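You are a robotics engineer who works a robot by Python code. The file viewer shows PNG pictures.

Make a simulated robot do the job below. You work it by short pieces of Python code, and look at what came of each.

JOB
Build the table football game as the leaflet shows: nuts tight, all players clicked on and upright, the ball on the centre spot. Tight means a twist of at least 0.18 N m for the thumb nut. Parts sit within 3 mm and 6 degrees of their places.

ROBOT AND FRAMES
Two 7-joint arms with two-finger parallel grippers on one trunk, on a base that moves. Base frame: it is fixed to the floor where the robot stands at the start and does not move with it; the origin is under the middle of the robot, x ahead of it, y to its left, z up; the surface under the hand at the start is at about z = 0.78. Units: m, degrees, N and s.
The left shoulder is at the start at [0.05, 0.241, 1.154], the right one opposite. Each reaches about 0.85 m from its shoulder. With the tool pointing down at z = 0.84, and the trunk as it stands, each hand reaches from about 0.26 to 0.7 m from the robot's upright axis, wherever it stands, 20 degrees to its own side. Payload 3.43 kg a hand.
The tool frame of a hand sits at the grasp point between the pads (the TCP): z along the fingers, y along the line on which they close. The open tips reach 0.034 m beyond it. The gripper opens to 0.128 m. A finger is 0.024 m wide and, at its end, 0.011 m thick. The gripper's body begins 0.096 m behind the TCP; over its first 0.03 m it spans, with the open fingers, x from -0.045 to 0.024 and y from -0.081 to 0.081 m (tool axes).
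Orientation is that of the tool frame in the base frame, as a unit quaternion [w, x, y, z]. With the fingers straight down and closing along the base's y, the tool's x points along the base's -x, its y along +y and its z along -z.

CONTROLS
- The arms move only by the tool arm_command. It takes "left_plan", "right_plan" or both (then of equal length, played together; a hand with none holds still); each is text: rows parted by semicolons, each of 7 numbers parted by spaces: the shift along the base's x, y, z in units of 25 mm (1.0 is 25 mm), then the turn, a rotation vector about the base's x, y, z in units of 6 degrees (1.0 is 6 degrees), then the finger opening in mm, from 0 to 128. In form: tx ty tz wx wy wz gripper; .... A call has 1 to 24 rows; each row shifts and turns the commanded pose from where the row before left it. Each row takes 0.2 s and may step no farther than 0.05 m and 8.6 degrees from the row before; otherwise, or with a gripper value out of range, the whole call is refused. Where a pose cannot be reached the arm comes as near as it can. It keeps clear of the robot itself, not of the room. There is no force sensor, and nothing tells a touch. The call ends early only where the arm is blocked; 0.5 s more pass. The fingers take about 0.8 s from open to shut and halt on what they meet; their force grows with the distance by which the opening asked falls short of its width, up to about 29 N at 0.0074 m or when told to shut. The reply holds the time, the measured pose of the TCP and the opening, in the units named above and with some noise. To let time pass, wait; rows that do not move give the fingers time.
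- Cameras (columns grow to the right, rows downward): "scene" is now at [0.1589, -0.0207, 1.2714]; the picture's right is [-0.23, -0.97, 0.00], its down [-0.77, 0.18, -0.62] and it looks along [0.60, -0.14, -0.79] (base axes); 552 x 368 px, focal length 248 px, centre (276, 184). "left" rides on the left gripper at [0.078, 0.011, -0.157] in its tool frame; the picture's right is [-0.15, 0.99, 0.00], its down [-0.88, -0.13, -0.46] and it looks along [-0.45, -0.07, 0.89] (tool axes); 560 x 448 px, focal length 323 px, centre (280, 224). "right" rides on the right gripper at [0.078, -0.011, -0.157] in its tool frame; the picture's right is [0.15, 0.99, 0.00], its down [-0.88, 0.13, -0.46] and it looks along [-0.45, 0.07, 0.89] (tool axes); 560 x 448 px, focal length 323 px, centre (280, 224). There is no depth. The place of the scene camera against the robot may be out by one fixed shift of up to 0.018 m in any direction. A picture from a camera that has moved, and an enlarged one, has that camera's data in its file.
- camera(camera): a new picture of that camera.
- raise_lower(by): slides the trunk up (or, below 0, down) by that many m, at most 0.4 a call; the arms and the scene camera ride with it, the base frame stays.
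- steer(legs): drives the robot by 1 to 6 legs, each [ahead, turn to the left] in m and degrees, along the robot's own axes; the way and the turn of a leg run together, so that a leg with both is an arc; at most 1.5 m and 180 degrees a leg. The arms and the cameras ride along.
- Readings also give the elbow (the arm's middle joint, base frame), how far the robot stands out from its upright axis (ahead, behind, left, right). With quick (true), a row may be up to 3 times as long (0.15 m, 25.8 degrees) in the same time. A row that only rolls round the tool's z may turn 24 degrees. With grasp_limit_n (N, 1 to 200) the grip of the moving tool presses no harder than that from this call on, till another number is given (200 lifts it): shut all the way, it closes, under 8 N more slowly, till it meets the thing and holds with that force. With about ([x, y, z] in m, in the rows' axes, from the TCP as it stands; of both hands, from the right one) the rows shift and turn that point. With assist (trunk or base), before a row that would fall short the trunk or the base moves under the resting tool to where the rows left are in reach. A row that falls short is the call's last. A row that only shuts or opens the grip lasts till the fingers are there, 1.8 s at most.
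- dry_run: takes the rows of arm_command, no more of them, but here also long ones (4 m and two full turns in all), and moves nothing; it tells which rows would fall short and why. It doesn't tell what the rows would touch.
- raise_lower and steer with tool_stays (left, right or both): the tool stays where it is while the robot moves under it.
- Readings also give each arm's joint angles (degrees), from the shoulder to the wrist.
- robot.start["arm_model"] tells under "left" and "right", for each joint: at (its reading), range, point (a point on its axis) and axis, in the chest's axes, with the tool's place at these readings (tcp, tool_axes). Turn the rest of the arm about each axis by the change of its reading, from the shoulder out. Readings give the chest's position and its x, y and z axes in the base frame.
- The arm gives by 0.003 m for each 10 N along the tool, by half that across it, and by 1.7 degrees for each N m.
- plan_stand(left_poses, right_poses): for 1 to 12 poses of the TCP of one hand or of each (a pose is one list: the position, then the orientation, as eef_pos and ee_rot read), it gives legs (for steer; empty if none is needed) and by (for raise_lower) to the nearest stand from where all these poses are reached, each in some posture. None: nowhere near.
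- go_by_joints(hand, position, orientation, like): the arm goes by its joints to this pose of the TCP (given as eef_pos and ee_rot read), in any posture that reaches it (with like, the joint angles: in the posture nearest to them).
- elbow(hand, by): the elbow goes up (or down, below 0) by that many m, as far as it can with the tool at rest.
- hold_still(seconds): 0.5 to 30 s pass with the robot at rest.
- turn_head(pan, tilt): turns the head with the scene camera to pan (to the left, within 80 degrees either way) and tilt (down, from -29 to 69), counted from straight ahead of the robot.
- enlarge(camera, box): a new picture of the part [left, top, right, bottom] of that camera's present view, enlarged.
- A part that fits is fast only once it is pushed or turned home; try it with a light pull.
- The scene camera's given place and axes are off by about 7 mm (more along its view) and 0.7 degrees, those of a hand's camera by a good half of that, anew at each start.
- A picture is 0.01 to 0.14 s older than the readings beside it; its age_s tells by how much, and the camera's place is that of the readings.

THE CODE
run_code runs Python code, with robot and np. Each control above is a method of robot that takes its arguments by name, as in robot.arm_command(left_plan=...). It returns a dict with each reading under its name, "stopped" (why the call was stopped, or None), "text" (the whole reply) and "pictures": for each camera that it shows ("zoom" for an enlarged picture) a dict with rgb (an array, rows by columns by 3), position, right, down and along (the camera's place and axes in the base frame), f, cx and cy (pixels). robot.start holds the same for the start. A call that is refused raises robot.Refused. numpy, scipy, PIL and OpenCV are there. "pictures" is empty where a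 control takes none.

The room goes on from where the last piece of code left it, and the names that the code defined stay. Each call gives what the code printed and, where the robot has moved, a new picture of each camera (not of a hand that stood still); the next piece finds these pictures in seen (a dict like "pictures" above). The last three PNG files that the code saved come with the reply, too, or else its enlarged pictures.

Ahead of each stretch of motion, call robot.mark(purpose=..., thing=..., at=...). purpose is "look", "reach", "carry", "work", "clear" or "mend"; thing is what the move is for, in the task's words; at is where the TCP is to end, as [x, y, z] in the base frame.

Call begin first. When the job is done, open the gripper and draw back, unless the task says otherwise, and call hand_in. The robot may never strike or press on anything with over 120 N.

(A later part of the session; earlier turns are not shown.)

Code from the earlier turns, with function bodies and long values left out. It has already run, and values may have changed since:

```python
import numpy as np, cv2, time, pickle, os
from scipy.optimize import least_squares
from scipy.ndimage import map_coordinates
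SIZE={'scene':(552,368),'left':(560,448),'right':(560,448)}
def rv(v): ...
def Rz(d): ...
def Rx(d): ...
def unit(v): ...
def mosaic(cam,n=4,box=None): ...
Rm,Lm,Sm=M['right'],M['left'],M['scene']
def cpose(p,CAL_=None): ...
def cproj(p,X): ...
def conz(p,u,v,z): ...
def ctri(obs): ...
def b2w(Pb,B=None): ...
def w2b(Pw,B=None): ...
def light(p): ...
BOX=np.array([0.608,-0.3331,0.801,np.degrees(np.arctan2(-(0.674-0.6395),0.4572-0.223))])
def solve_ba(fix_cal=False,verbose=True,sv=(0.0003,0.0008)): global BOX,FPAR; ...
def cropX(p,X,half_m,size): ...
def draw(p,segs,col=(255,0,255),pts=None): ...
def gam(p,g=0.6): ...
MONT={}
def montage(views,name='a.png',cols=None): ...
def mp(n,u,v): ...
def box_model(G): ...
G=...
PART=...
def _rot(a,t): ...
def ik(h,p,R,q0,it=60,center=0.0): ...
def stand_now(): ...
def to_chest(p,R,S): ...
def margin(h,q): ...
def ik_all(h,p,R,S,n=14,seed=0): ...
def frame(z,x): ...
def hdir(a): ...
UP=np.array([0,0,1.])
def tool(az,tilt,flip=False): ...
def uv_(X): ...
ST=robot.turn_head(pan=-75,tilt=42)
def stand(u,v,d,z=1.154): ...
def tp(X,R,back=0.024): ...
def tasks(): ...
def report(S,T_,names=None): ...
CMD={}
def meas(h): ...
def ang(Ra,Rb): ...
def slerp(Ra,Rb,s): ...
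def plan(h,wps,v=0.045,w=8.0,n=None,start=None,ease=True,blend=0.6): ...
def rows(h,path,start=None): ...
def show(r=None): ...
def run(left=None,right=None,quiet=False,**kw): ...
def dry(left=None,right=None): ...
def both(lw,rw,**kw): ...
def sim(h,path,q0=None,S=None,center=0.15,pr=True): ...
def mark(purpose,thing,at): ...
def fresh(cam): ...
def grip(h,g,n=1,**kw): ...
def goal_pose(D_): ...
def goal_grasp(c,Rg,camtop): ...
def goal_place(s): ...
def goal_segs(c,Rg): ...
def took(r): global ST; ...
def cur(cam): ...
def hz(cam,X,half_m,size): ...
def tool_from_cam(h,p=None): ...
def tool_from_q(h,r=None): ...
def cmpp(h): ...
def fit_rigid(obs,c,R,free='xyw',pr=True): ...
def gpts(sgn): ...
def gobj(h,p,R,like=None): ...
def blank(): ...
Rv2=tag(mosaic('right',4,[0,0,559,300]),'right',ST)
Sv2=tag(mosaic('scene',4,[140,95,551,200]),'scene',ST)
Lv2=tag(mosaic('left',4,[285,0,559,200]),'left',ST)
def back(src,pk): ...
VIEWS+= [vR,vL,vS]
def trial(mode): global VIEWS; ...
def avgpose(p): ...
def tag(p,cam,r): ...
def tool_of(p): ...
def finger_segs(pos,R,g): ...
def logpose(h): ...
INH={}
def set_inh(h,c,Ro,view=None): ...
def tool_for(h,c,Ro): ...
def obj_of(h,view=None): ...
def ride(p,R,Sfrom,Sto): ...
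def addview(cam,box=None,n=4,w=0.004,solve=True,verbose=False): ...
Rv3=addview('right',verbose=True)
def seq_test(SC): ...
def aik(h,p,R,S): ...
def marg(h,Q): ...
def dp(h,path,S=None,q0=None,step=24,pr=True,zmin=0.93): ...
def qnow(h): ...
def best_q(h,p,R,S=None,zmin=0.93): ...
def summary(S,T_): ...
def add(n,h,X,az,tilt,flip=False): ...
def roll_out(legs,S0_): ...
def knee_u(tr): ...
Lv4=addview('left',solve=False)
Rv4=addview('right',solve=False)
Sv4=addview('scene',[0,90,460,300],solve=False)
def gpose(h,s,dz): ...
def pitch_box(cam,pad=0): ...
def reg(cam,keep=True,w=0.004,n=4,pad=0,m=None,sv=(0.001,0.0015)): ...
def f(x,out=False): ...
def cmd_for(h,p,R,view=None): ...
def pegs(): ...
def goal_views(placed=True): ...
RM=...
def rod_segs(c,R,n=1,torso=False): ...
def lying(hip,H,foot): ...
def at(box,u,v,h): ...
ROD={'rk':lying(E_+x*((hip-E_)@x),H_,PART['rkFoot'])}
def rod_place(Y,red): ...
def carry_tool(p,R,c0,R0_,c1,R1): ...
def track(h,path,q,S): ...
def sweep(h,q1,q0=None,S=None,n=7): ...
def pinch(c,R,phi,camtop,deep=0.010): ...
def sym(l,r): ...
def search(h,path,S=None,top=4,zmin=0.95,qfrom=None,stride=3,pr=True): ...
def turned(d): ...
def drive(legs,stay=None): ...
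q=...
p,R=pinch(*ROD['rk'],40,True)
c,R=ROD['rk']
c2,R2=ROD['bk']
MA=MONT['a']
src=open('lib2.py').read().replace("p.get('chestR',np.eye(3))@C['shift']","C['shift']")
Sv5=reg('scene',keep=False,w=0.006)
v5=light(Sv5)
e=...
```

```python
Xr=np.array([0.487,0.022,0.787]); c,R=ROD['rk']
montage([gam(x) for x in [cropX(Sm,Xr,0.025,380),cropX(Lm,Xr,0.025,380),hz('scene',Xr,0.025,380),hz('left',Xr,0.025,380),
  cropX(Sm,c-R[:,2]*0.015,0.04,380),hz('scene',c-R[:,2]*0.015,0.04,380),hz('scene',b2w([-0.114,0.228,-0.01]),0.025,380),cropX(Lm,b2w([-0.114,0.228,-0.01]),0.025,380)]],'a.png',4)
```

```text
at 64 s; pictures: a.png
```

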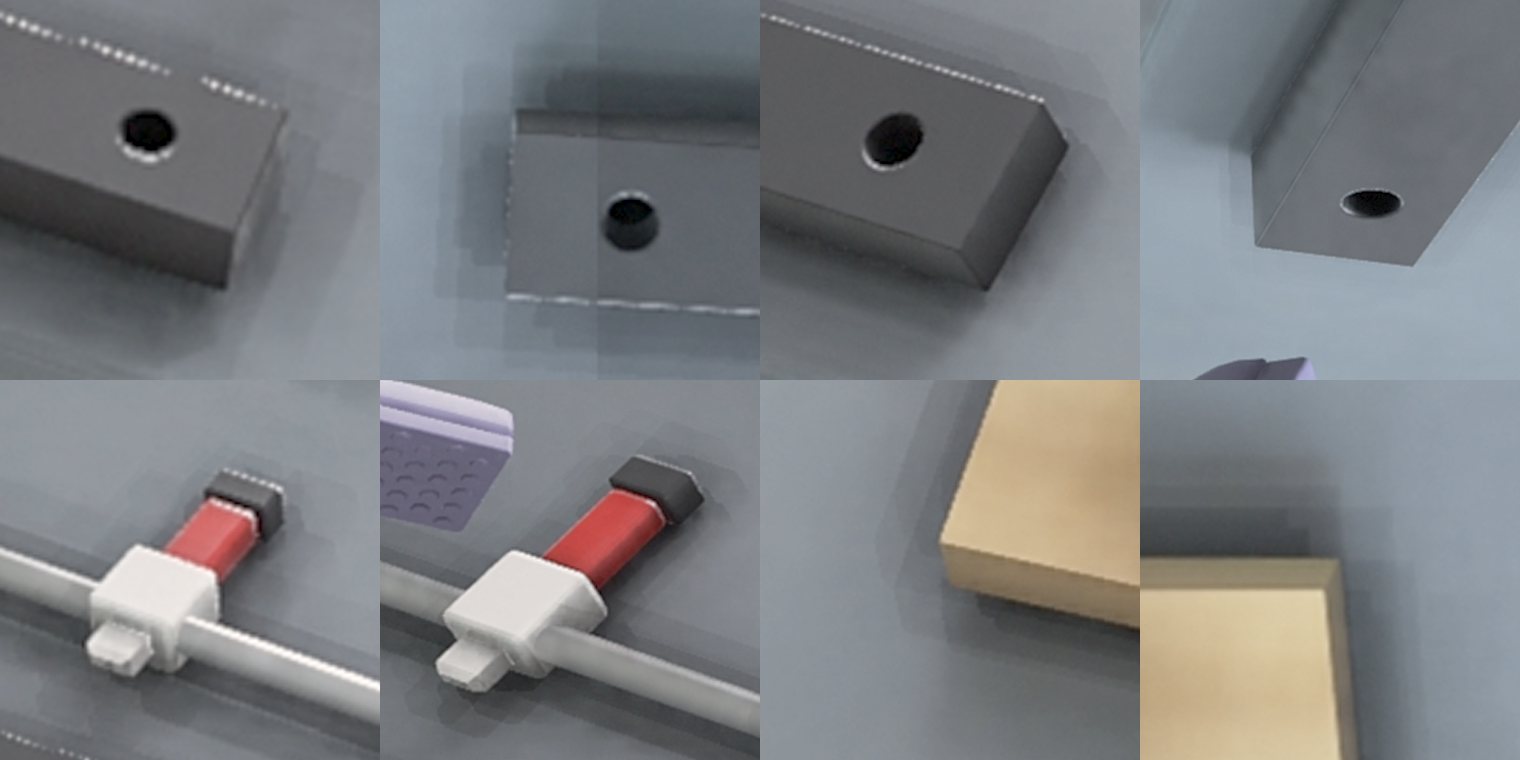

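```python
MB=MONT['a']
for k,o in dict(hole=[(147,135),(631,221),(893,141),(1371,203)],topN=[(233,234),(517,132),(959,249),(1256,245)],topF=[(284,110),(507,297),(1043,100),(1413,266)],botN=[(225,289),(516,108),(987,291),(1252,152)],
  hipA=[(171,624),(528,644)],hipB=[(92,596),(447,617)],hipC=[(135,546),(512,551)],hipD=[(213,572),(587,576)],boxtop=[(941,541),(1324,590)],boxbot=[(947,584),(1338,558)]).items():
    ob=[mp(MB,*x) for x in o]; X,e=ctri(ob); print(k,X,e, ctri(ob[:3]) if len(ob)>3 else np.round(w2b(X)*1000,1))
blank()
```

```text
hole [0.4911 0.0291 0.7925] [0.56, 0.4, 0.36, 0.29] (array([0.4907, 0.0291, 0.7926]), [0.52, 0.36, 0.1])
topN [0.4774 0.0161 0.7922] [0.42, 0.49, 0.32, 0.29] (array([0.4773, 0.0161, 0.7919]), [0.46, 0.38, 0.1])
topF [0.4985 0.0116 0.7923] [0.31, 0.29, 0.31, 0.23] (array([0.4985, 0.0117, 0.7918]), [0.29, 0.21, 0.15])
botN [0.4775 0.0161 0.7785] [0.68, 0.31, 0.39, 0.14] (array([0.477 , 0.0159, 0.7797]), [0.43, 0.37, 0.21])
hipA [0.5808 0.209  0.7929] [0.85, 0.9] [-107.7  530.7   -3.3]
hipB [0.584  0.2266 0.7952] [0.45, 0.48] [-107.2  548.6   -1. ]
hipC [0.6023 0.2231 0.7931] [0.04, 0.04] [-88.5 547.9  -3.1]
hipD [0.5981 0.2051 0.7924] [0.28, 0.29] [-89.9 529.4  -3.8]
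boxtop [ 0.5292 -0.0889  0.7935] [0.09, 0.09] [-113.9  228.5   -2.7]
boxbot [ 0.5285 -0.0887  0.7831] [0.02, 0.02] [-114.6  228.6  -13.1]
at 64 s; pictures: z.png
```

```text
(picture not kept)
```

```python
ZT=0.779
RM.update(hw=0.010,ht=0.0075,top=0.005,bot=0.0145,tw=0.005,tt=0.0025,tl=0.009,leg=0.046,end=0.143,h0=0.146,h1=0.211,hr=0.010)
def lying2(hipc,E,foot):
    x=unit((hipc-E)*[1,1,0]); z=np.cross(x,UP); z*=np.sign(z@(hipc-foot)); c=hipc+z*(RM['bot']-RM['top'])/2; c[2]=ZT+0.008
    x=unit((c-E)*[1,1,0]); z=np.cross(x,UP); z*=np.sign(z@(hipc-foot)); return c,np.stack([x,np.cross(z,x),z],1)
hipc=np.mean([conz(*mp(MA,*x),ZT+0.015) for x in ((688,338),(581,306),(672,220),(772,253))],0); E_=conz(*mp(MA,1407,313),ZT+0.0065)
ROD['rk']=lying2(hipc,E_,PART['rkFoot']); print(ROD['rk'][0],np.linalg.norm(E_-ROD['rk'][0]))
hipc=np.mean([conz(*mp(MA,*x),ZT+0.015) for x in ((347,687),(492,713),(512,791),(364,762))],0); E_=conz(*mp(MA,830,660),ZT+0.0065)
ROD['bk']=lying2(hipc,E_,PART['bkFoot']); print(ROD['bk'][0],np.linalg.norm(E_-ROD['bk'][0]))
S=rod_segs(*ROD['rk'])+rod_segs(*ROD['bk']); c,R=ROD['rk']; c2,R2=ROD['bk']
montage([draw(x,S) for x in [hz('left',c-R[:,2]*0.015,0.04,450),hz('scene',c-R[:,2]*0.015,0.04,450),hz('left',c-R[:,0]*0.11,0.05,450),
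 hz('scene',c2-R2[:,2]*0.01,0.045,450),hz('scene',c2+R2[:,0]*0.15,0.08,450),cropX(Lm,c+R[:,0]*0.18,0.05,450)]],'a.png',3)
```

```text
[0.5863 0.2167 0.787 ] 0.14790787088728213
[ 0.78  -0.703  0.787] 0.13098634026856398
at 64 s; pictures: a.png
```

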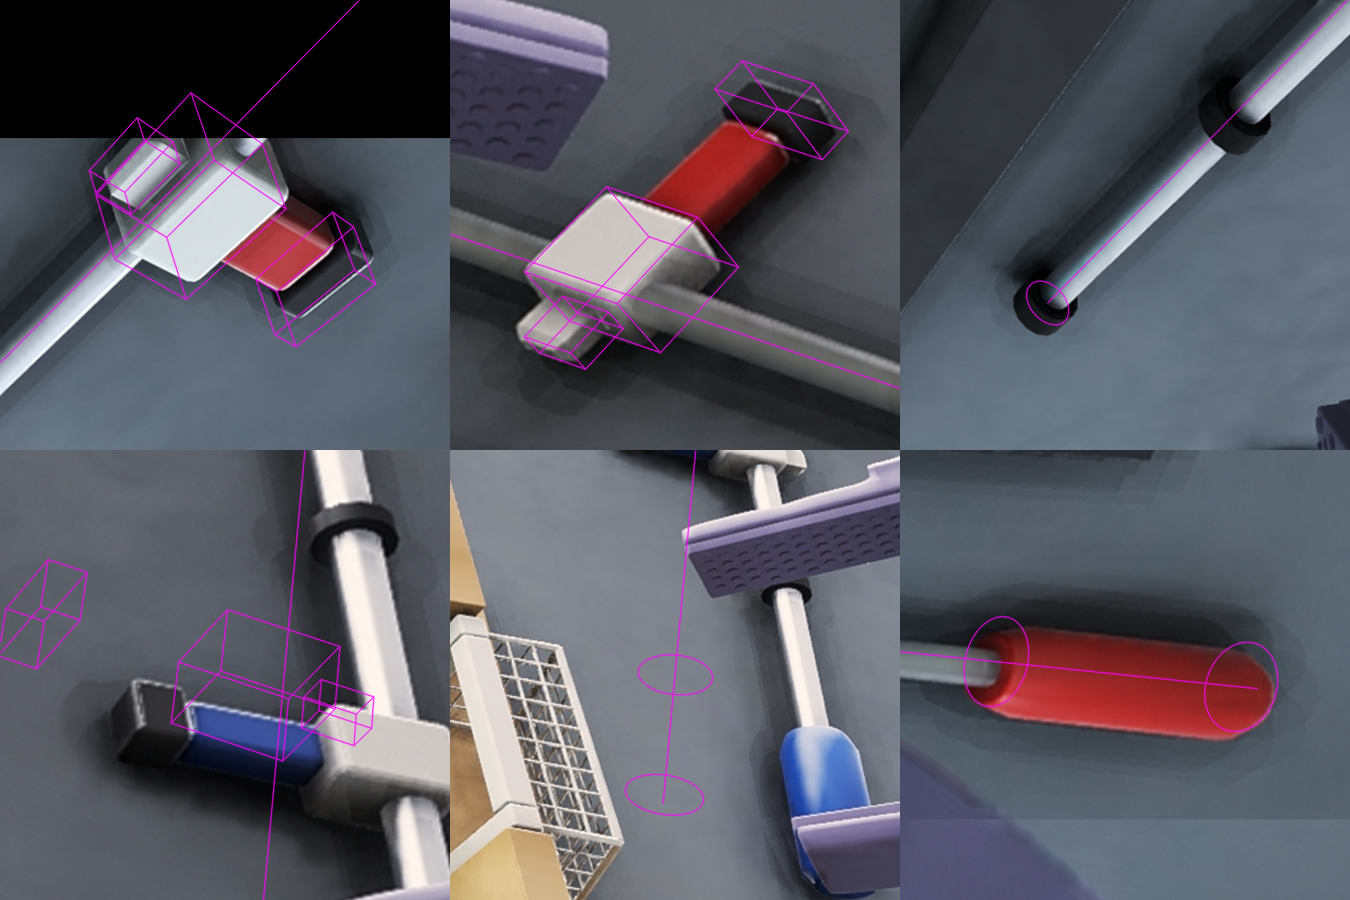

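```python
hipc=np.mean([conz(*mp(MA,*x),ZT+0.015) for x in ((492,713),(364,762))],0); E_=conz(*mp(MA,830,655),ZT+0.0065)
ROD['bk']=lying2(hipc,E_,PART['bkFoot']); print(ROD['bk'],np.linalg.norm(E_-ROD['bk'][0]))
def droop(rod,deg=3.5):
    c,R=rod; s=np.sign(np.cross(R[:,0],-R[:,2])@-UP); return c,rv(R[:,0]*np.radians(deg)*s)@R
ROD['rk']=droop((ROD['rk'][0]+[0.0005,0.001,0],ROD['rk'][1])); ROD['bk']=droop(ROD['bk']); print(ROD['rk'][1][:,2])
def shaft_grasp(c,R,xg,flip,lean=0):
    x=unit(R[:,0]*[1,1,0]); z=-UP*np.cos(np.radians(lean))-x*np.sin(np.radians(lean)); Rt=frame(z,-x if flip else x)
    return c+R[:,0]*xg+z*(0.0055-0.034),Rt
def turn_about(p,R,c,axis,deg): D=rv(unit(axis)*np.radians(deg)); return c+D@(p-c),D@R
def rod_place(Y,red,roll=0):
    x=Rz(BOX[3])@[-1 if red else 1,0,0]; return b2w([0,Y,G['sb']+0.004]),rv(x*np.radians(roll))@np.stack([x,np.cross(UP,x),UP],1)
for flip in (False,True):
    p,R=shaft_grasp(*ROD['bk'],0.040,flip)
    p2,R2=carry_tool(p,R,*ROD['bk'],*rod_place(-0.135,False,-45)); print('flip',flip,R2[:,2],rod_place(-0.135,False,-45)[1][:,2])
    st=(p+[0,0,0.06],R,40)
    p0=plan('right',[st]); pa=plan('right',[(p,R)],start=st)
    for sgn in (1,-1):
        Rm1=Rz(sgn*(85 if sgn<0 else 95))@R
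        pb=plan('right',[(p+[-0.01,0,0.06],R),(p+[-0.09,0.07,0.15],Rm1),(p2+[0,0,0.08],R2),(p2,R2)],start=pa[-1])
        print(' sgn',sgn); sim('right',p0+pa+pb); search('right',[st]+pa+pb,top=2)
```

```text
(array([ 0.758 , -0.7149,  0.787 ]), array([[-0.9453, -0.    , -0.3261],
       [ 0.3261,  0.    , -0.9453],
       [ 0.    , -1.    ,  0.    ]])) 0.14845027891720794
[-0.9655  0.253   0.061 ]
flip False [ 0.0996  0.6551 -0.749 ] [0.1063 0.6991 0.7071]
 sgn 1
sim right n=45 end=[84, 30, -145, 4, -162, -113, -170] margin=2@19 err=365.8 jump=150 elbz=1.09
   m=10 ez=1.11 jump=10 [89, 11, 97, 49, 86, 84, 147] -> [100, -3, 121, 93, 95, 98, -70] elb [ 0.52 -0.48  1.14]
   m=7 ez=1.08 jump=9 [70, 57, -58, 49, 72, -94, 15] -> [48, 79, -60, 93, 123, -63, -165] elb [ 0.42 -0.66  1.1 ]
 sgn -1
sim right n=43 end=[77, 80, -94, 93, -50, 58, 11] margin=7@15 err=0.2 jump=10 elbz=1.11
   m=16 ez=1.16 jump=8 [103, 17, 127, 49, -128, -70, -28] -> [106, 1, 129, 93, -92, -90, 109] elb [ 0.51 -0.5   1.2 ]
   m=7 ez=1.12 jump=10 [88, 59, -95, 49, -86, 84, -164] -> [81, 80, -98, 93, -49, 57, 10] elb [ 0.42 -0.67  1.14]
flip True [ 0.0996  0.6551 -0.749 ] [0.1063 0.6991 0.7071]
 sgn 1
sim right n=47 end=[74, 80, -91, 93, -51, 58, -169] margin=3@46 err=0.1 jump=10 elbz=1.11
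   m=7 ez=1.08 jump=9 [70, 57, -58, 49, -108, 94, 15] -> [48, 79, -60, 93, -57, 63, -165] elb [ 0.42 -0.66  1.1 ]
   m=10 ez=1.11 jump=10 [89, 11, 97, 49, -94, -84, 147] -> [100, -3, 121, 93, -85, -98, -70] elb [ 0.52 -0.48  1.14]
 sgn -1
sim right n=45 end=[114, 72, -145, 87, -25, 53, 170] margin=2@37 err=58.3 jump=39 elbz=1.11
   m=16 ez=1.16 jump=8 [103, 17, 127, 49, 52, 70, -28] -> [106, 1, 129, 93, 88, 90, 109] elb [ 0.51 -0.5   1.2 ]
   m=7 ez=1.12 jump=10 [88, 59, -95, 49, 94, -84, -164] -> [81, 80, -98, 93, 131, -57, 10] elb [ 0.42 -0.67  1.14]
at 64 s; pictures: none, as the robot has not moved
```

```python
pL,RL=pinch(*ROD['rk'],40,True); pR,RR_=shaft_grasp(*ROD['bk'],0.040,False)
pl=plan('left',[(pL-0.035*RL[:,2]+[0,0,0.02],RL,42)]); pr=plan('right',[(CMD['right'][0]*0.5+pR*0.5+[0,0,0.05],slerp(CMD['right'][1],RR_,0.6),50),(pR+[0,0,0.04],RR_,34)],n=len(pl))
p2,R2=carry_tool(pL,RL,*ROD['rk'],*rod_place(0.135,True))
pa=plan('left',[(pL,RL)],start=pl[-1]); pb=plan('left',[(pL+[0.05,-0.01,0.10],slerp(RL,R2,0.15)),(p2+[0,0,0.09],R2),(p2,R2)],start=pa[-1])
sim('left',pl+pa+pb); sim('right',pr); dry(left=pl,right=pr)
print(min((p+R@[0.1,0,-0.157])[2] for p,R,g in pl),min((p+R@[0,s*0.055,0.034])[2] for p,R,g in pl+pr for s in (1,-1)))
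mark('reach','keeper rods',pL)
run(left=pl,right=pr)
S=rod_segs(*ROD['rk'])+rod_segs(*ROD['bk']); c,R=ROD['rk']; c2,R2=ROD['bk']
montage([draw(hz('left',c-R[:,2]*0.012,0.045,600),S),draw(hz('right',c2+R2[:,0]*0.03,0.065,600),S)],'a.png',2)
```

```text
sim left n=41 end=[89, 18, -111, 70, -41, 52, 103] margin=18@22 err=0.2 jump=14 elbz=1.14
sim right n=19 end=[83, 58, -90, 48, -89, 83, -164] margin=8@18 err=0.2 jump=5 elbz=1.13
DRY every row is in reach
0.9403478089070547 0.8198724299618831
l p=[0.5571 0.2244 0.8609] err=[ 0.2 -1.1  0.8] rot=[ 0.08  0.03 -0.05] g=42.3 q=[94, 90, -119, 116, -114, 22, 16] elb=[0.13 0.35 1.14]
r p=[ 0.7229 -0.7016  0.8564] err=[2.7 0.2 0.9] rot=[ 0.09 -0.13  0.15] g=34.7 q=[82, 58, -87, 48, -90, 84, -164] elb=[ 0.42 -0.66  1.12]
t 69.2 stand [ 0.1325 -0.2064  7.6253  1.1506] stopped None
at 69 s; pictures: scene, right, left, a.png
```

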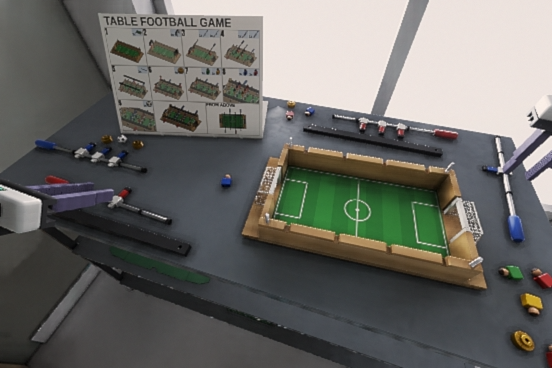

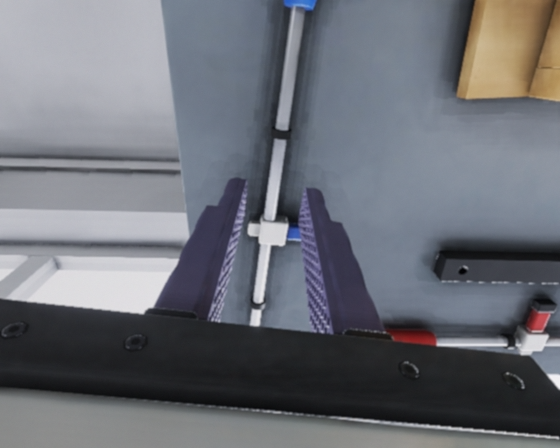

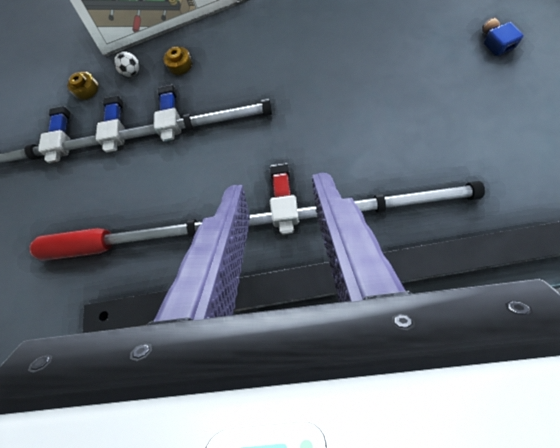

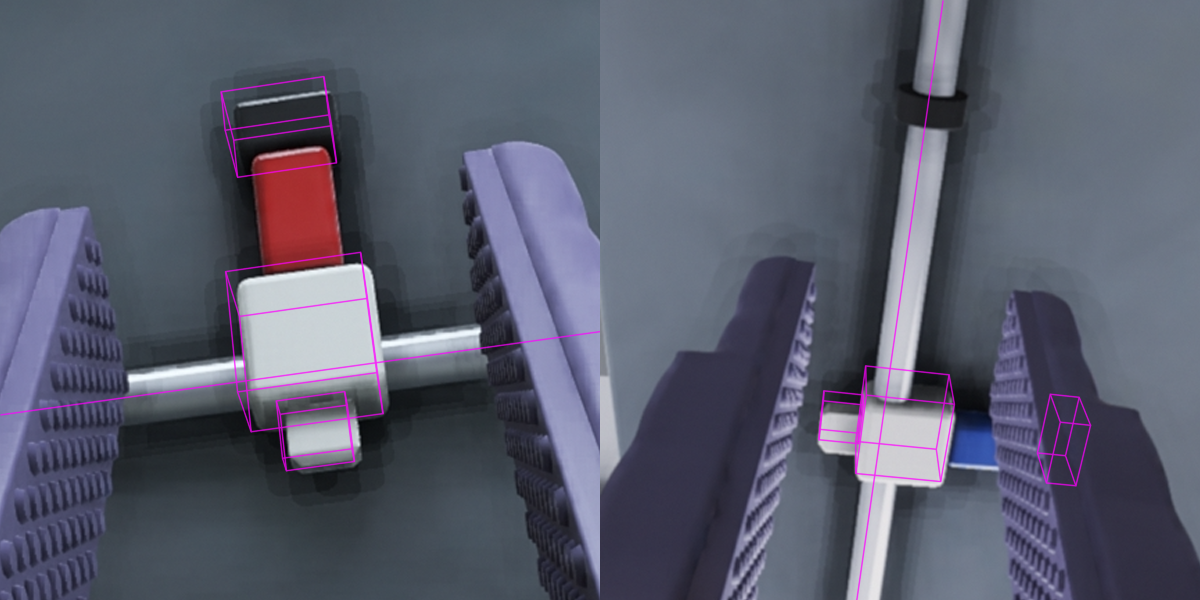

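```python
MA=MONT['a']
Lv5=tag(mosaic('left',4,[0,0,559,330]),'left',ST); Rv5=tag(mosaic('right',4,[400,230,559,370]),'right',ST)
def shift_by(rod,view_uv_model,view_uv_real,z):
    return conz(*view_uv_real,z)-conz(*view_uv_model,z)
d=conz(*mp(MA,309,378),0.787)-conz(*mp(MA,300,373),0.787); print(d); ROD['rk']=(ROD['rk'][0]+d,ROD['rk'][1])
d=conz(*mp(MA,915,256),0.787)-conz(*mp(MA,907,250),0.787); print(d); ROD['bk']=(ROD['bk'][0]+d,ROD['bk'][1])
pL,RL=pinch(*ROD['rk'],40,True,deep=0.009); pR,RR_=shaft_grasp(*ROD['bk'],0.040,False)
a=cmd_for('left',pL,RL); b=cmd_for('right',pR,RR_)
pl=plan('left',[(a[0]-0.012*RL[:,2]+[0,0,0.003],a[1],36),(*a,36)],n=5,blend=0.1); pr=plan('right',[(*b,26)],n=5)
run(left=pl,right=pr)
logpose('left');logpose('right')
S=rod_segs(*ROD['rk'])+rod_segs(*ROD['bk']); c,R=ROD['rk']; c2,R2=ROD['bk']
montage([draw(hz('left',c-R[:,2]*0.012,0.045,450),S),draw(hz('scene',c-R[:,2]*0.012,0.045,450),S),draw(hz('right',c2+R2[:,0]*0.03,0.05,450),S)],'a.png',3)
```

```text
[-0.0013 -0.0009  0.    ]
[0.0016 0.0014 0.    ]
l p=[0.5806 0.2192 0.8159] err=[ 0.6 -0.5 -0.6] rot=[0.09 0.14 0.35] g=36.0 q=[85, 81, -118, 109, -132, 15, 35] elb=[0.17 0.35 1.13]
r p=[ 0.7191 -0.6994  0.8151] err=[0.5 0.9 0.1] rot=[-0.05 -0.25  0.07] g=26.4 q=[77, 57, -87, 46, -89, 79, -164] elb=[ 0.42 -0.66  1.11]
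t 70.8 stand [ 0.1325 -0.2064  7.6253  1.1506] stopped None
left tool-cmd [ 0.2 -1.1 -1.5] [0.16 0.12 0.28] cam-read [-0.8 -1.5 -1.8]
right tool-cmd [0.3 0.3 0.5] [-0.11 -0.23  0.11] cam-read [-0.2 -1.   0.9]
at 71 s; pictures: scene, right, left, a.png
```

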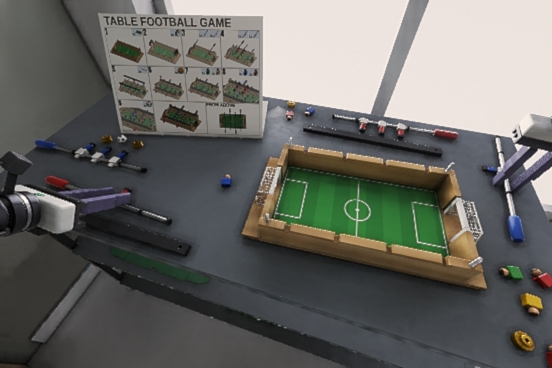

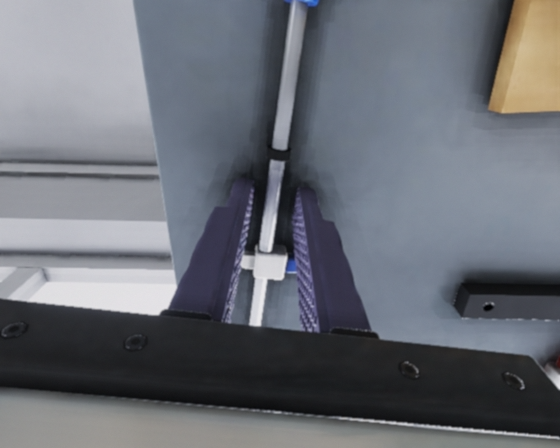

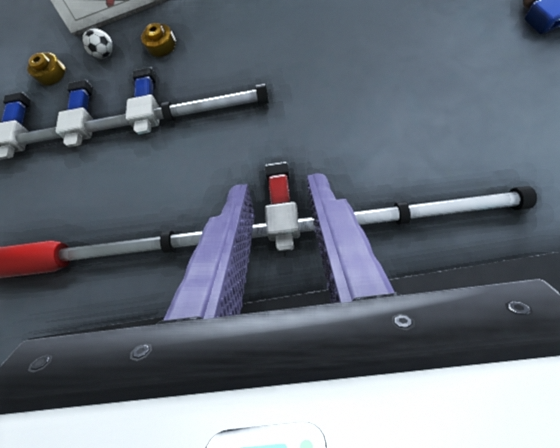

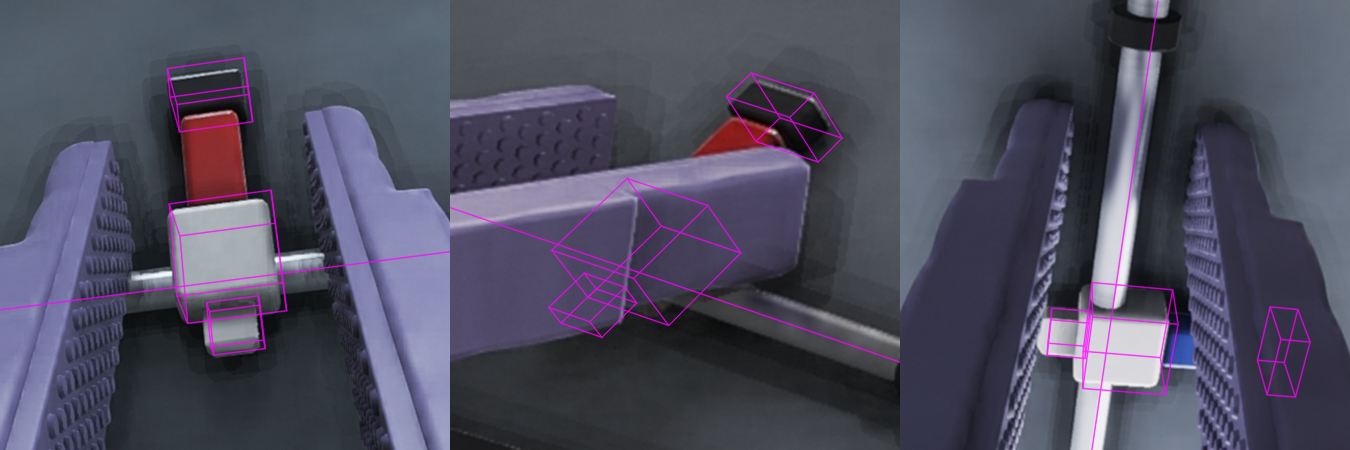

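```python
run(left=[(CMD['left'][0]+[0,0,0.0007],CMD['left'][1],0)],right=[(CMD['right'][0],CMD['right'][1],0)],grasp_limit_n=200,quiet=True)
run(left=[tuple(CMD['left'])]*2,right=[tuple(CMD['right'])]*2)
montage([draw(hz('left',c-R[:,2]*0.012,0.045,450),S),draw(hz('scene',c2+R2[:,0]*0.03,0.07,450),S),draw(hz('right',c2+R2[:,0]*0.03,0.05,450),S)],'a.png',3)
```

```text
l p=[0.5808 0.2173 0.8159] err=[ 0.8 -2.4 -1.3] rot=[0.14 0.13 0.25] g=19.2 q=[86, 81, -118, 109, -132, 15, 35] elb=[0.17 0.35 1.14]
r p=[ 0.7191 -0.6994  0.8151] err=[0.5 0.9 0.1] rot=[ 0.05 -0.38  0.3 ] g=6.8 q=[77, 57, -87, 46, -89, 79, -164] elb=[ 0.42 -0.66  1.11]
t 72.1 stand [ 0.1324 -0.2064  7.6253  1.1506] stopped None
at 72 s; pictures: scene, right, left, a.png
```

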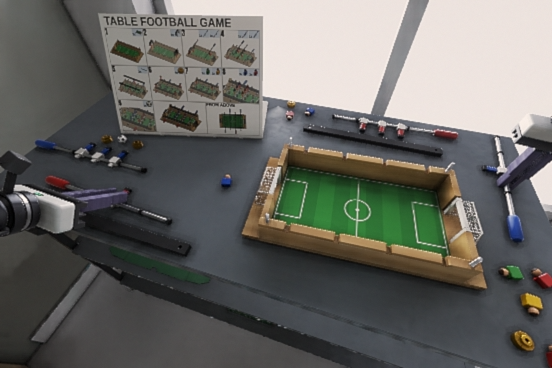

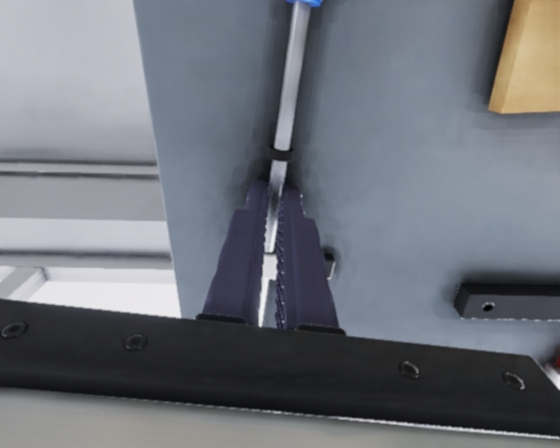

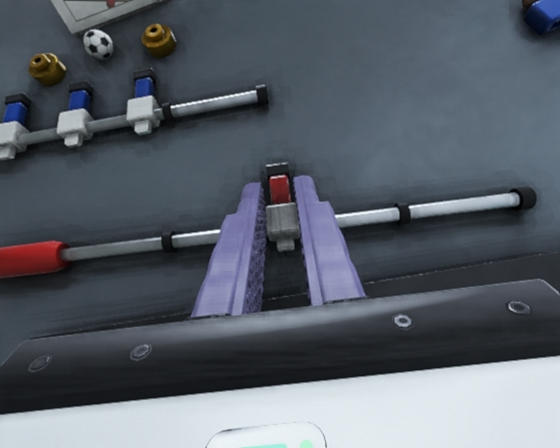

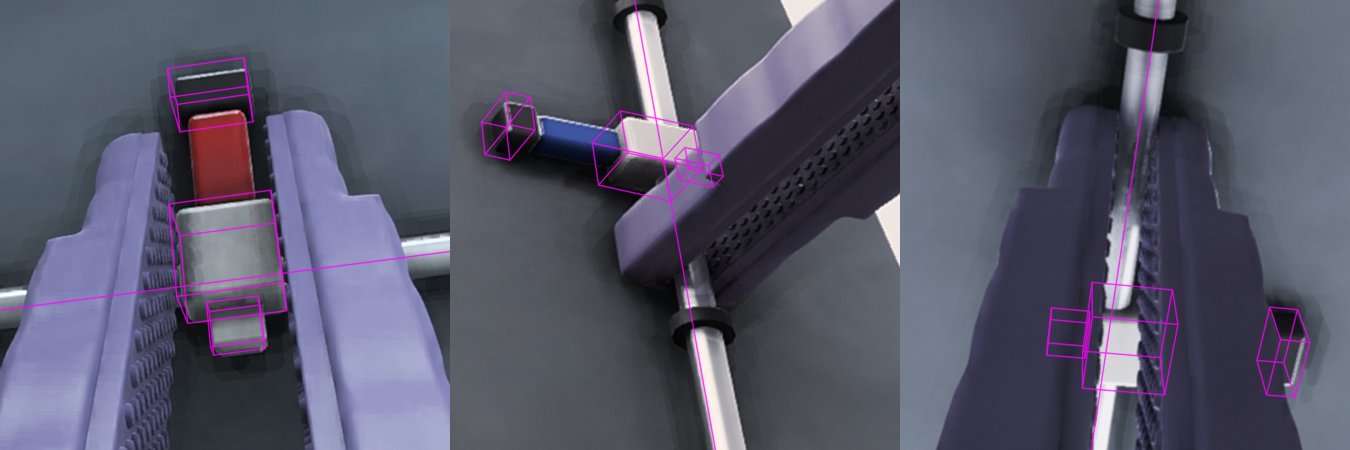

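```python
set_inh('left',ROD['rk'][0]+[0,-0.0003,0],ROD['rk'][1]); set_inh('right',*ROD['bk'])
def yaw_roll(R):
    yaw=np.degrees(np.arctan2(R[1,0],R[0,0])); M_=Rz(-yaw)@R; return yaw,np.degrees(np.arctan2(M_[2,1],M_[2,2]))
def rod_wps(h,rod0,rod1,dyaw_sign,zfun,via=None,n=8,pivot=0.0):
    y0,r0=yaw_roll(rod0[1]); y1,r1=yaw_roll(rod1[1]); dy=(y1-y0)%360
    if dyaw_sign<0: dy-=360
    dr=(r1-r0+180)%360-180; a=rod0[0]+rod0[1][:,0]*pivot; b=rod1[0]+rod1[1][:,0]*pivot; W=[]
    for s in np.linspace(0,1,n+1)[1:]:
        R=Rz(y0+dy*s)@Rx(r0+dr*s); c=a+(b-a)*s+(0 if via is None else np.asarray(via)*4*s*(1-s)); c[2]=zfun(s); W.append(tool_for(h,c-R[:,0]*pivot,R))
    return W
tL=rod_place(0.135,True); tR=rod_place(-0.135,False,-45); zh=tL[0][2]+0.06
wl=[(CMD['left'][0]+[0.01,0,0.06],None)]+rod_wps('left',ROD['rk'],tL,1,lambda s:np.interp(s,[0,0.3,0.8,1],[0.86,0.94,0.945,zh]),via=[0.02,0,0])
wr=[(CMD['right'][0]+[-0.01,0.005,0.07],None)]+rod_wps('right',ROD['bk'],tR,-1,lambda s:np.interp(s,[0,0.25,0.85,1],[0.88,0.93,0.93,zh]),pivot=0.04)
PL=both(wl,wr); sim('left',PL['left']); sim('right',PL['right']); dry(**PL)
def rodpts(h,p,R): return np.array([p+R@(INH[h][0]+INH[h][1]@[x,0,0]) for x in np.linspace(-0.147,0.211,12)])
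print(len(PL['left']),min(np.linalg.norm(rodpts('left',*a[:2])[:,None]-rodpts('right',*b[:2])[None],axis=2).min() for a,b in zip(PL['left'],PL['right'])))
mark('carry','keeper rods',tool_for('left',*tL)[0])
run(**PL)
def rod_views(hs,size=380):
    vs=[]
    for h in hs:
        c,R=obj_of(h); S=rod_segs(c,R,RN.get(h,1)); vs+=[draw(hz(h,c-R[:,2]*0.01,0.05,size),S)]+[draw(hz('scene',c+R[:,0]*x-R[:,2]*z,0.04,size),S) for x,z in ((0,0.015),(0.13,0),(-0.12,0))]
    montage(vs,'a.png',4)
RN={}
reg('left'); reg('right'); rod_views(['left','right'])
```

```text
sim left n=25 end=[85, 22, -93, 73, -57, 64, 115] margin=24@4 err=0.2 jump=10 elbz=1.12
sim right n=25 end=[76, 81, -82, 95, -53, 67, 19] margin=2@12 err=0.1 jump=10 elbz=1.12
DRY every row is in reach
25 0.2630813589387241
l p=[ 0.6322 -0.1712  0.9149] err=[-0.2 -0.5  1.3] rot=[-0.06 -0.   -0.23] g=19.2 q=[87, 21, -96, 73, -54, 62, 114] elb=[0.43 0.17 1.13]
r p=[ 0.6265 -0.4902  0.9284] err=[-0.2 -0.1  0.5] rot=[0.07 0.16 0.08] g=6.8 q=[75, 81, -80, 94, -54, 67, 19] elb=[ 0.32 -0.73  1.13]
t 78.1 stand [ 0.1331 -0.2064  7.6317  1.1486] stopped None
left reg n 143 of 143 med 0.035 dv [-0.24 -0.78 -1.16  0.56  0.49 -0.16]
right reg n 186 of 186 med 0.074 dv [ 0.14 -0.59 -0.28  0.73 -0.93 -1.57]
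at 78 s; pictures: scene, right, left, a.png
```

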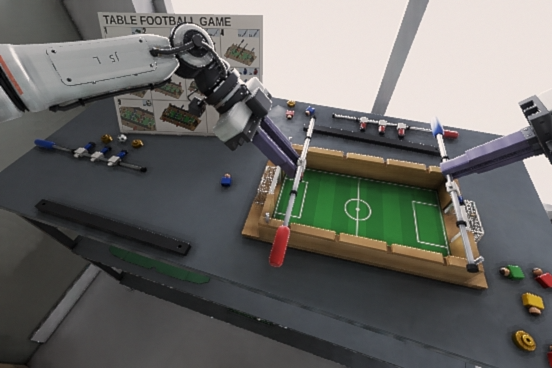

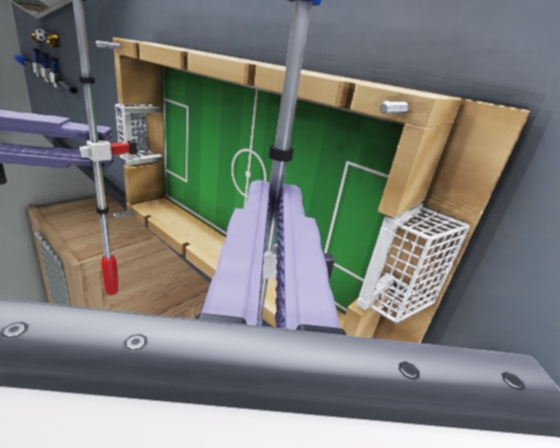

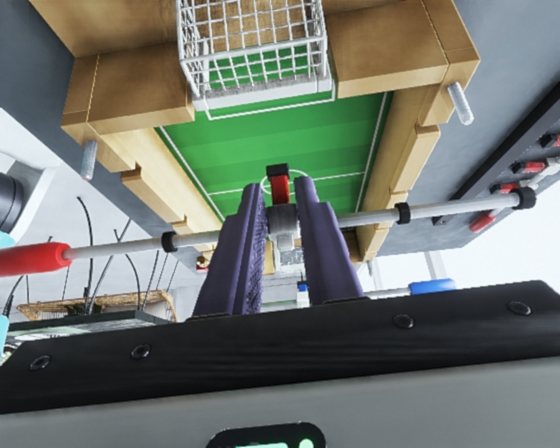

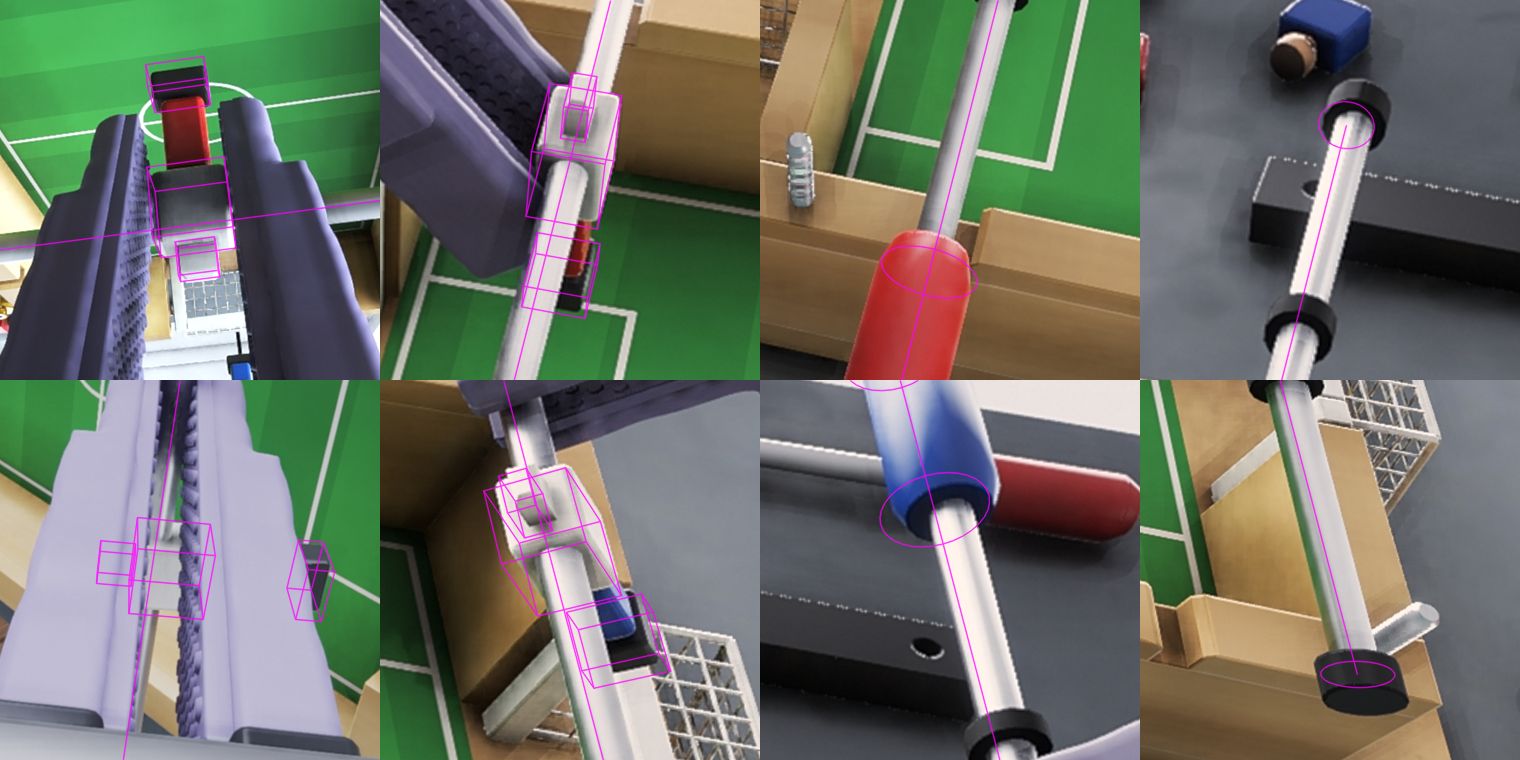

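```python
lib=r'''
from scipy.ndimage import gaussian_filter1d
def big(cam,pts,n=4,pad=6):
    p=cur(cam); s=p['f']/(247.6 if cam=='scene' else 322.6); o,R=cpose(p); pts=np.asarray(pts); pts=pts[((pts-o)@R)[:,2]>0.04]; uv=cproj(p,pts)/s; W,H=SIZE[cam]
    uv=uv[(uv[:,0]>0)&(uv[:,0]<W)&(uv[:,1]>0)&(uv[:,1]<(H if cam=='scene' else 330))]
    if not len(uv): return None
    m=tag(mosaic(cam,n,[uv[:,0].min()-pad,uv[:,1].min()-pad,uv[:,0].max()+pad,uv[:,1].max()+pad]),cam,ST)
    if 'dv' in p: m['dv']=p['dv']
    return m
def profile(v,P_):
    uv=cproj(v,P_)-0.5; H,W=v['rgb'].shape[:2]
    if uv.min()<1 or uv[:,0].max()>W-2 or uv[:,1].max()>H-2: return None
    x0,y0=np.floor(uv.min(0)).astype(int); x1,y1=np.ceil(uv.max(0)).astype(int)+1; sub=v['rgb'][y0:y1,x0:x1].astype(np.float32)
    return np.stack([map_coordinates(sub[...,k],[uv[:,1]-y0,uv[:,0]-x0],order=1) for k in range(3)],1)
def shaft_obs(v,c,R,xs,w=0.004,rad=0.004):
    o=cpose(v)[0]; ts=np.arange(-w-rad-0.002,w+rad+0.002,0.0001); k=int(round(rad/0.0001)); out=[]
    for x in xs:
        X=c+R[:,0]*x
        if ((X-o)@cpose(v)[1])[2]<0.04: continue
        n=unit(np.cross(X-o,R[:,0])); pr=[profile(v,X+R[:,0]*dx+ts[:,None]*n) for dx in (-0.001,0,0.001)]
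        if any(p is None for p in pr): continue
        pr=np.mean(pr,0)
        if pr.sum(1).min()==0: continue
        g=np.linalg.norm(gaussian_filter1d(np.sqrt(pr),2,axis=0,order=1),axis=1); sc=np.minimum(g[:-2*k],g[2*k:])+0.3*np.sqrt(g[:-2*k]*g[2*k:]); sc[:15]=0; sc[-15:]=0; i=int(np.argmax(sc))
        if sc[i]<0.12: continue
        e=[j-4+int(np.argmax(g[j-4:j+5])) for j in (i,i+2*k)]; out.append((x,v,X+n*(ts[e[0]]+ts[e[1]])/2,n))
    return out
XS={1:[x for x in np.arange(-0.132,0.138,0.004) if abs(x)>0.014 and not 0.062<abs(x)<0.079],3:[x for x in np.arange(-0.132,0.138,0.004) if abs(x)>0.078 or 0.014<abs(x)<0.036]}
def fit_axis(c,R,cams,n=1,w=0.004,prior=0.003):
    pts=[c+R[:,0]*x for x in np.linspace(-0.14,0.14,15)]; views=[m for m in (big(cm,pts) for cm in cams) if m is not None]; c0,R0_=c,R
    for it in range(2):
        ob=[o for v in views for o in shaft_obs(v,c,R,XS[n],w if it==0 else 0.0012)]
        f=lambda d:np.r_[[(c0+R0_@[x,d[0]+d[2]*x,d[1]+d[3]*x]-X)@nn/0.0002 for x,v,X,nn in ob],d[:2]/prior,d[2:]/(prior*6)]
        d=least_squares(f,np.zeros(4) if it==0 else d,x_scale=0.001,loss='soft_l1').x; d=least_squares(f,d,x_scale=0.001,loss='cauchy').x
        c=c0+R0_@[0,d[0],d[1]]; R=R0_@rv([0,-d[3],d[2]])
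    e=np.abs(f(d)[:-4]); print('  axis fit',np.round(d*1000,1),{v['cam']:(int(sum((o[1] is v) and ee<2 for o,ee in zip(ob,e))),sum(o[1] is v for o in ob)) for v in views})
    return c,R
def rod_err(c,R,Y):
    o=[]
    for X in (-0.106,0.106):
        cb=w2b(c); xb=Rz(-BOX[3])@R[:,0]; P_=cb+xb*(X-cb[0])/xb[0]; o.append(np.round([(P_[1]-Y)*1000,(P_[2]-G['sb']-0.004)*1000],1).tolist())
    return dict(near=o[0],far=o[1],X=round(w2b(c)[0]*1000,1),roll=round(yaw_roll(R)[1],1))
'''
open('lib14.py','w').write(lib); exec(lib)
reg('scene',keep=False)
for h,Y in (('left',0.135),('right',-0.135)):
    c,R=fit_axis(*obj_of(h),['scene','left','right']); print(h,rod_err(c,R,Y)); set_inh(h,c,R)
c,R=obj_of('left'); S=rod_segs(c,R)+rod_segs(*obj_of('right'))
montage([draw(hz('right',c-R[:,2]*0.015,0.04,450),S),draw(hz('right',obj_of('right')[0]+obj_of('right')[1][:,0]*0.1,0.05,450),S),draw(hz('scene',obj_of('right')[0],0.04,450),S)],'a.png',3)
```

```text
scene reg n 243 of 243 med 0.042 dv [ 0.13  0.27 -0.02 -0.12 -0.1  -0.04]
  axis fit [ 0.3  0.1 -8.6 -3.3] {'scene': (50, 53), 'left': (37, 40), 'right': (53, 53)}
left {'near': [-0.8, 59.5], 'far': [-3.4, 60.2], 'X': np.float64(0.6), 'roll': np.float64(-0.0)}
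  axis fit [-1.3  0.2 -8.8  4.7] {'scene': (41, 46), 'left': (22, 25), 'right': (20, 27)}
right {'near': [0.2, 60.8], 'far': [-0.6, 62.4], 'X': np.float64(-0.1), 'roll': np.float64(-44.9)}
at 78 s; pictures: a.png
```

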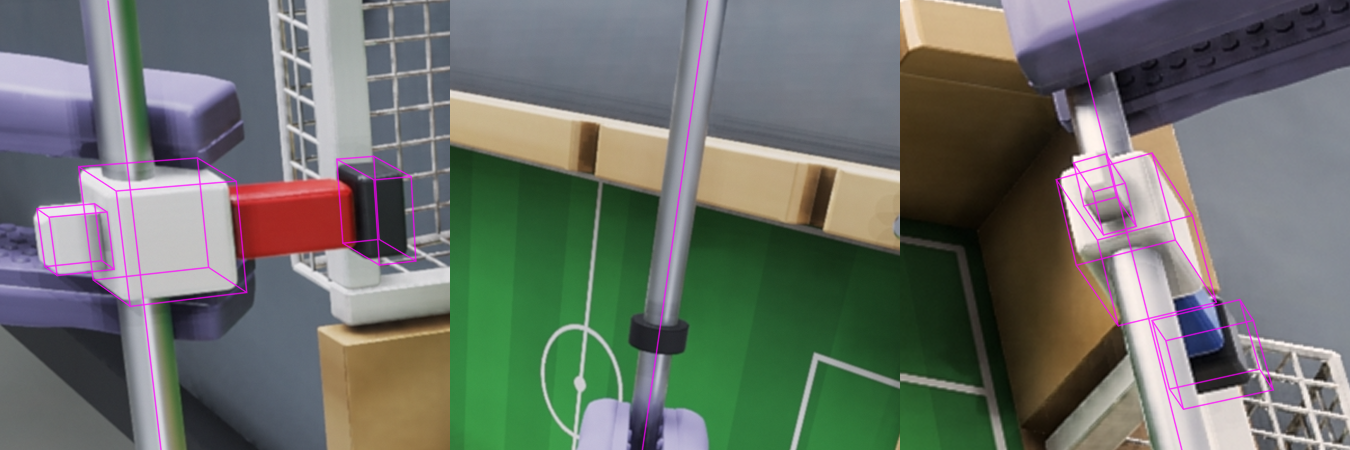

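```python
RM.update(leg=0.045)
def rod_cmd(h,t,dz): return cmd_for(h,*tool_for(h,t[0]+[0,0,dz],t[1]))
run(left=plan('left',[rod_cmd('left',tL,0.007)],n=5),right=plan('right',[rod_cmd('right',tR,0.007)],n=5),quiet=True)
reg('left',keep=False); reg('right',keep=False)
for h,Y in (('left',0.135),('right',-0.135)):
    print(h,rod_err(*obj_of(h),Y)); c,R=fit_axis(*obj_of(h),['scene',h],w=0.002); print(h,rod_err(c,R,Y)); set_inh(h,c,R)
S=box_model(G)
montage([hz('scene',b2w([x,y,0.052]),0.025,330) for y in (0.135,-0.135) for x in (-0.106,0.106)],'a.png',4)
```

```text
left reg n 78 of 79 med 0.023 dv [-0.25  0.8  -0.13 -1.84  0.37 -1.27]
right reg n 184 of 184 med 0.067 dv [-0.22 -1.45 -0.33  0.72  0.55  0.09]
left {'near': [1.7, 7.4], 'far': [2.2, 6.5], 'X': np.float64(-0.7), 'roll': np.float64(0.2)}
  axis fit [ 0.9 -0.4  1.  -0.7] {'scene': (52, 53), 'left': (36, 43)}
left {'near': [0.7, 6.9], 'far': [1.4, 6.1], 'X': np.float64(-0.7), 'roll': np.float64(0.2)}
right {'near': [-0.1, 6.2], 'far': [-0.6, 7.7], 'X': np.float64(0.7), 'roll': np.float64(-44.9)}
  axis fit [-0.7  0.3 -0.9 -1.7] {'scene': (42, 45), 'right': (20, 27)}
right {'near': [-0.1, 7.0], 'far': [-1.0, 8.3], 'X': np.float64(0.7), 'roll': np.float64(-44.9)}
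at 79 s; pictures: scene, right, left, a.png
```

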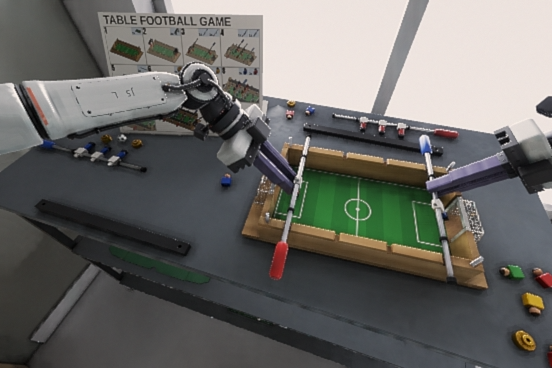

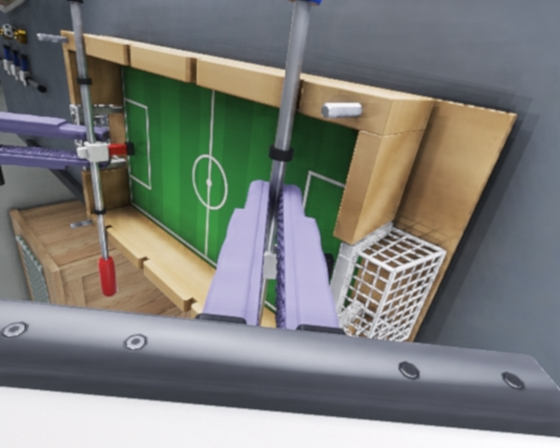

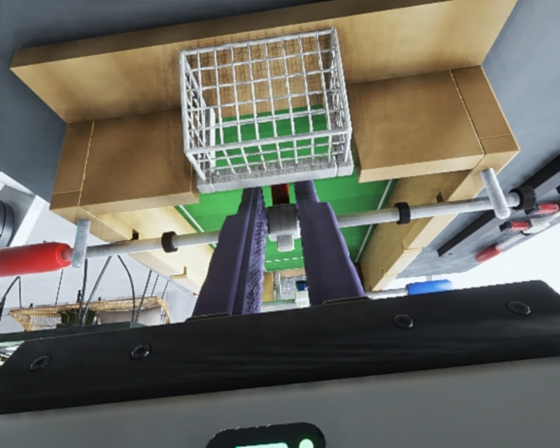

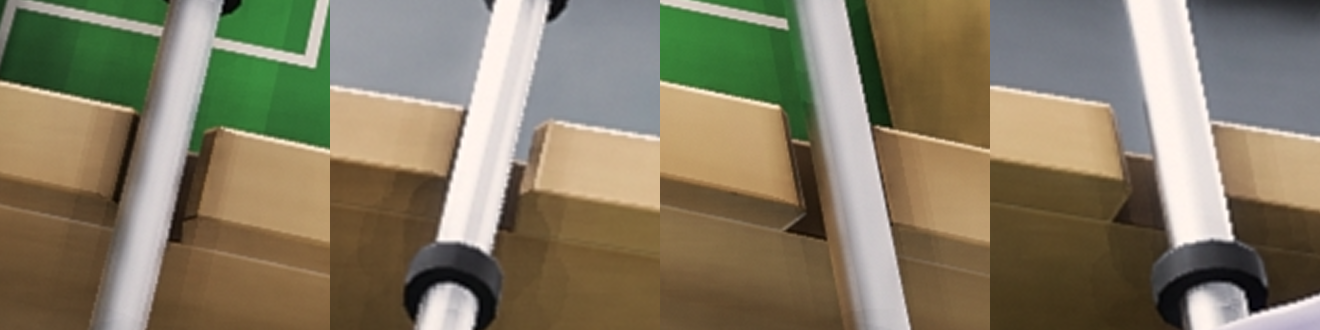

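```python
a=rod_cmd('left',tL,0.0005); b=rod_cmd('right',tR,0.0005)
run(left=plan('left',[(a[0]+[0,0,0.005],a[1]),a],n=3,ease=False,blend=0),right=plan('right',[(b[0]+[0,0,0.005],b[1]),b],n=3,ease=False,blend=0),quiet=True)
for h,Y in (('left',0.135),('right',-0.135)):
    c,R=fit_axis(*obj_of(h),['scene',h],w=0.002); print(h,rod_err(c,R,Y))
mark('clear','keeper rods',CMD['left'][0]-0.05*CMD['left'][1][:,2])
run(left=[(*CMD['left'][:2],34)]*3,right=[(*CMD['right'][:2],17)]*3)
S=rod_segs(*tL)+rod_segs(*tR)+rod_segs(*rod_place(-0.135,False))
montage([draw(hz('scene',tL[0]-[0,0,0.015],0.04,400),S),draw(hz('right',tL[0]-[0,0,0.015],0.04,400),S),draw(hz('scene',tR[0]-[0,0,0.015],0.04,400),S)],'a.png',3)
```

```text
axis fit [-0.4  0.1 -1.9  1.4] {'scene': (48, 53), 'left': (31, 36)}
left {'near': [-0.8, 0.5], 'far': [-0.5, 1.6], 'X': np.float64(0.7), 'roll': np.float64(-0.1)}
  axis fit [-0.2 -0.1 -0.9  1.8] {'scene': (30, 45), 'right': (17, 27)}
right {'near': [0.7, 0.9], 'far': [0.6, 0.8], 'X': np.float64(0.4), 'roll': np.float64(-45.1)}
l p=[ 0.6319 -0.1704  0.855 ] err=[-0.5 -0.8  0.3] rot=[-0.   -0.16  0.17] g=34.3 q=[82, 21, -98, 71, -56, 58, 111] elb=[0.43 0.17 1.1 ]
r p=[ 0.6281 -0.4889  0.8652] err=[ 1.4  0.  -0.4] rot=[ 0.   -0.19 -0.21] g=16.8 q=[68, 78, -83, 91, -53, 61, 13] elb=[ 0.33 -0.73  1.12]
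t 81.6 stand [ 0.1329 -0.2063  7.6253  1.1486] stopped None
at 82 s; pictures: scene, right, left, a.png
```

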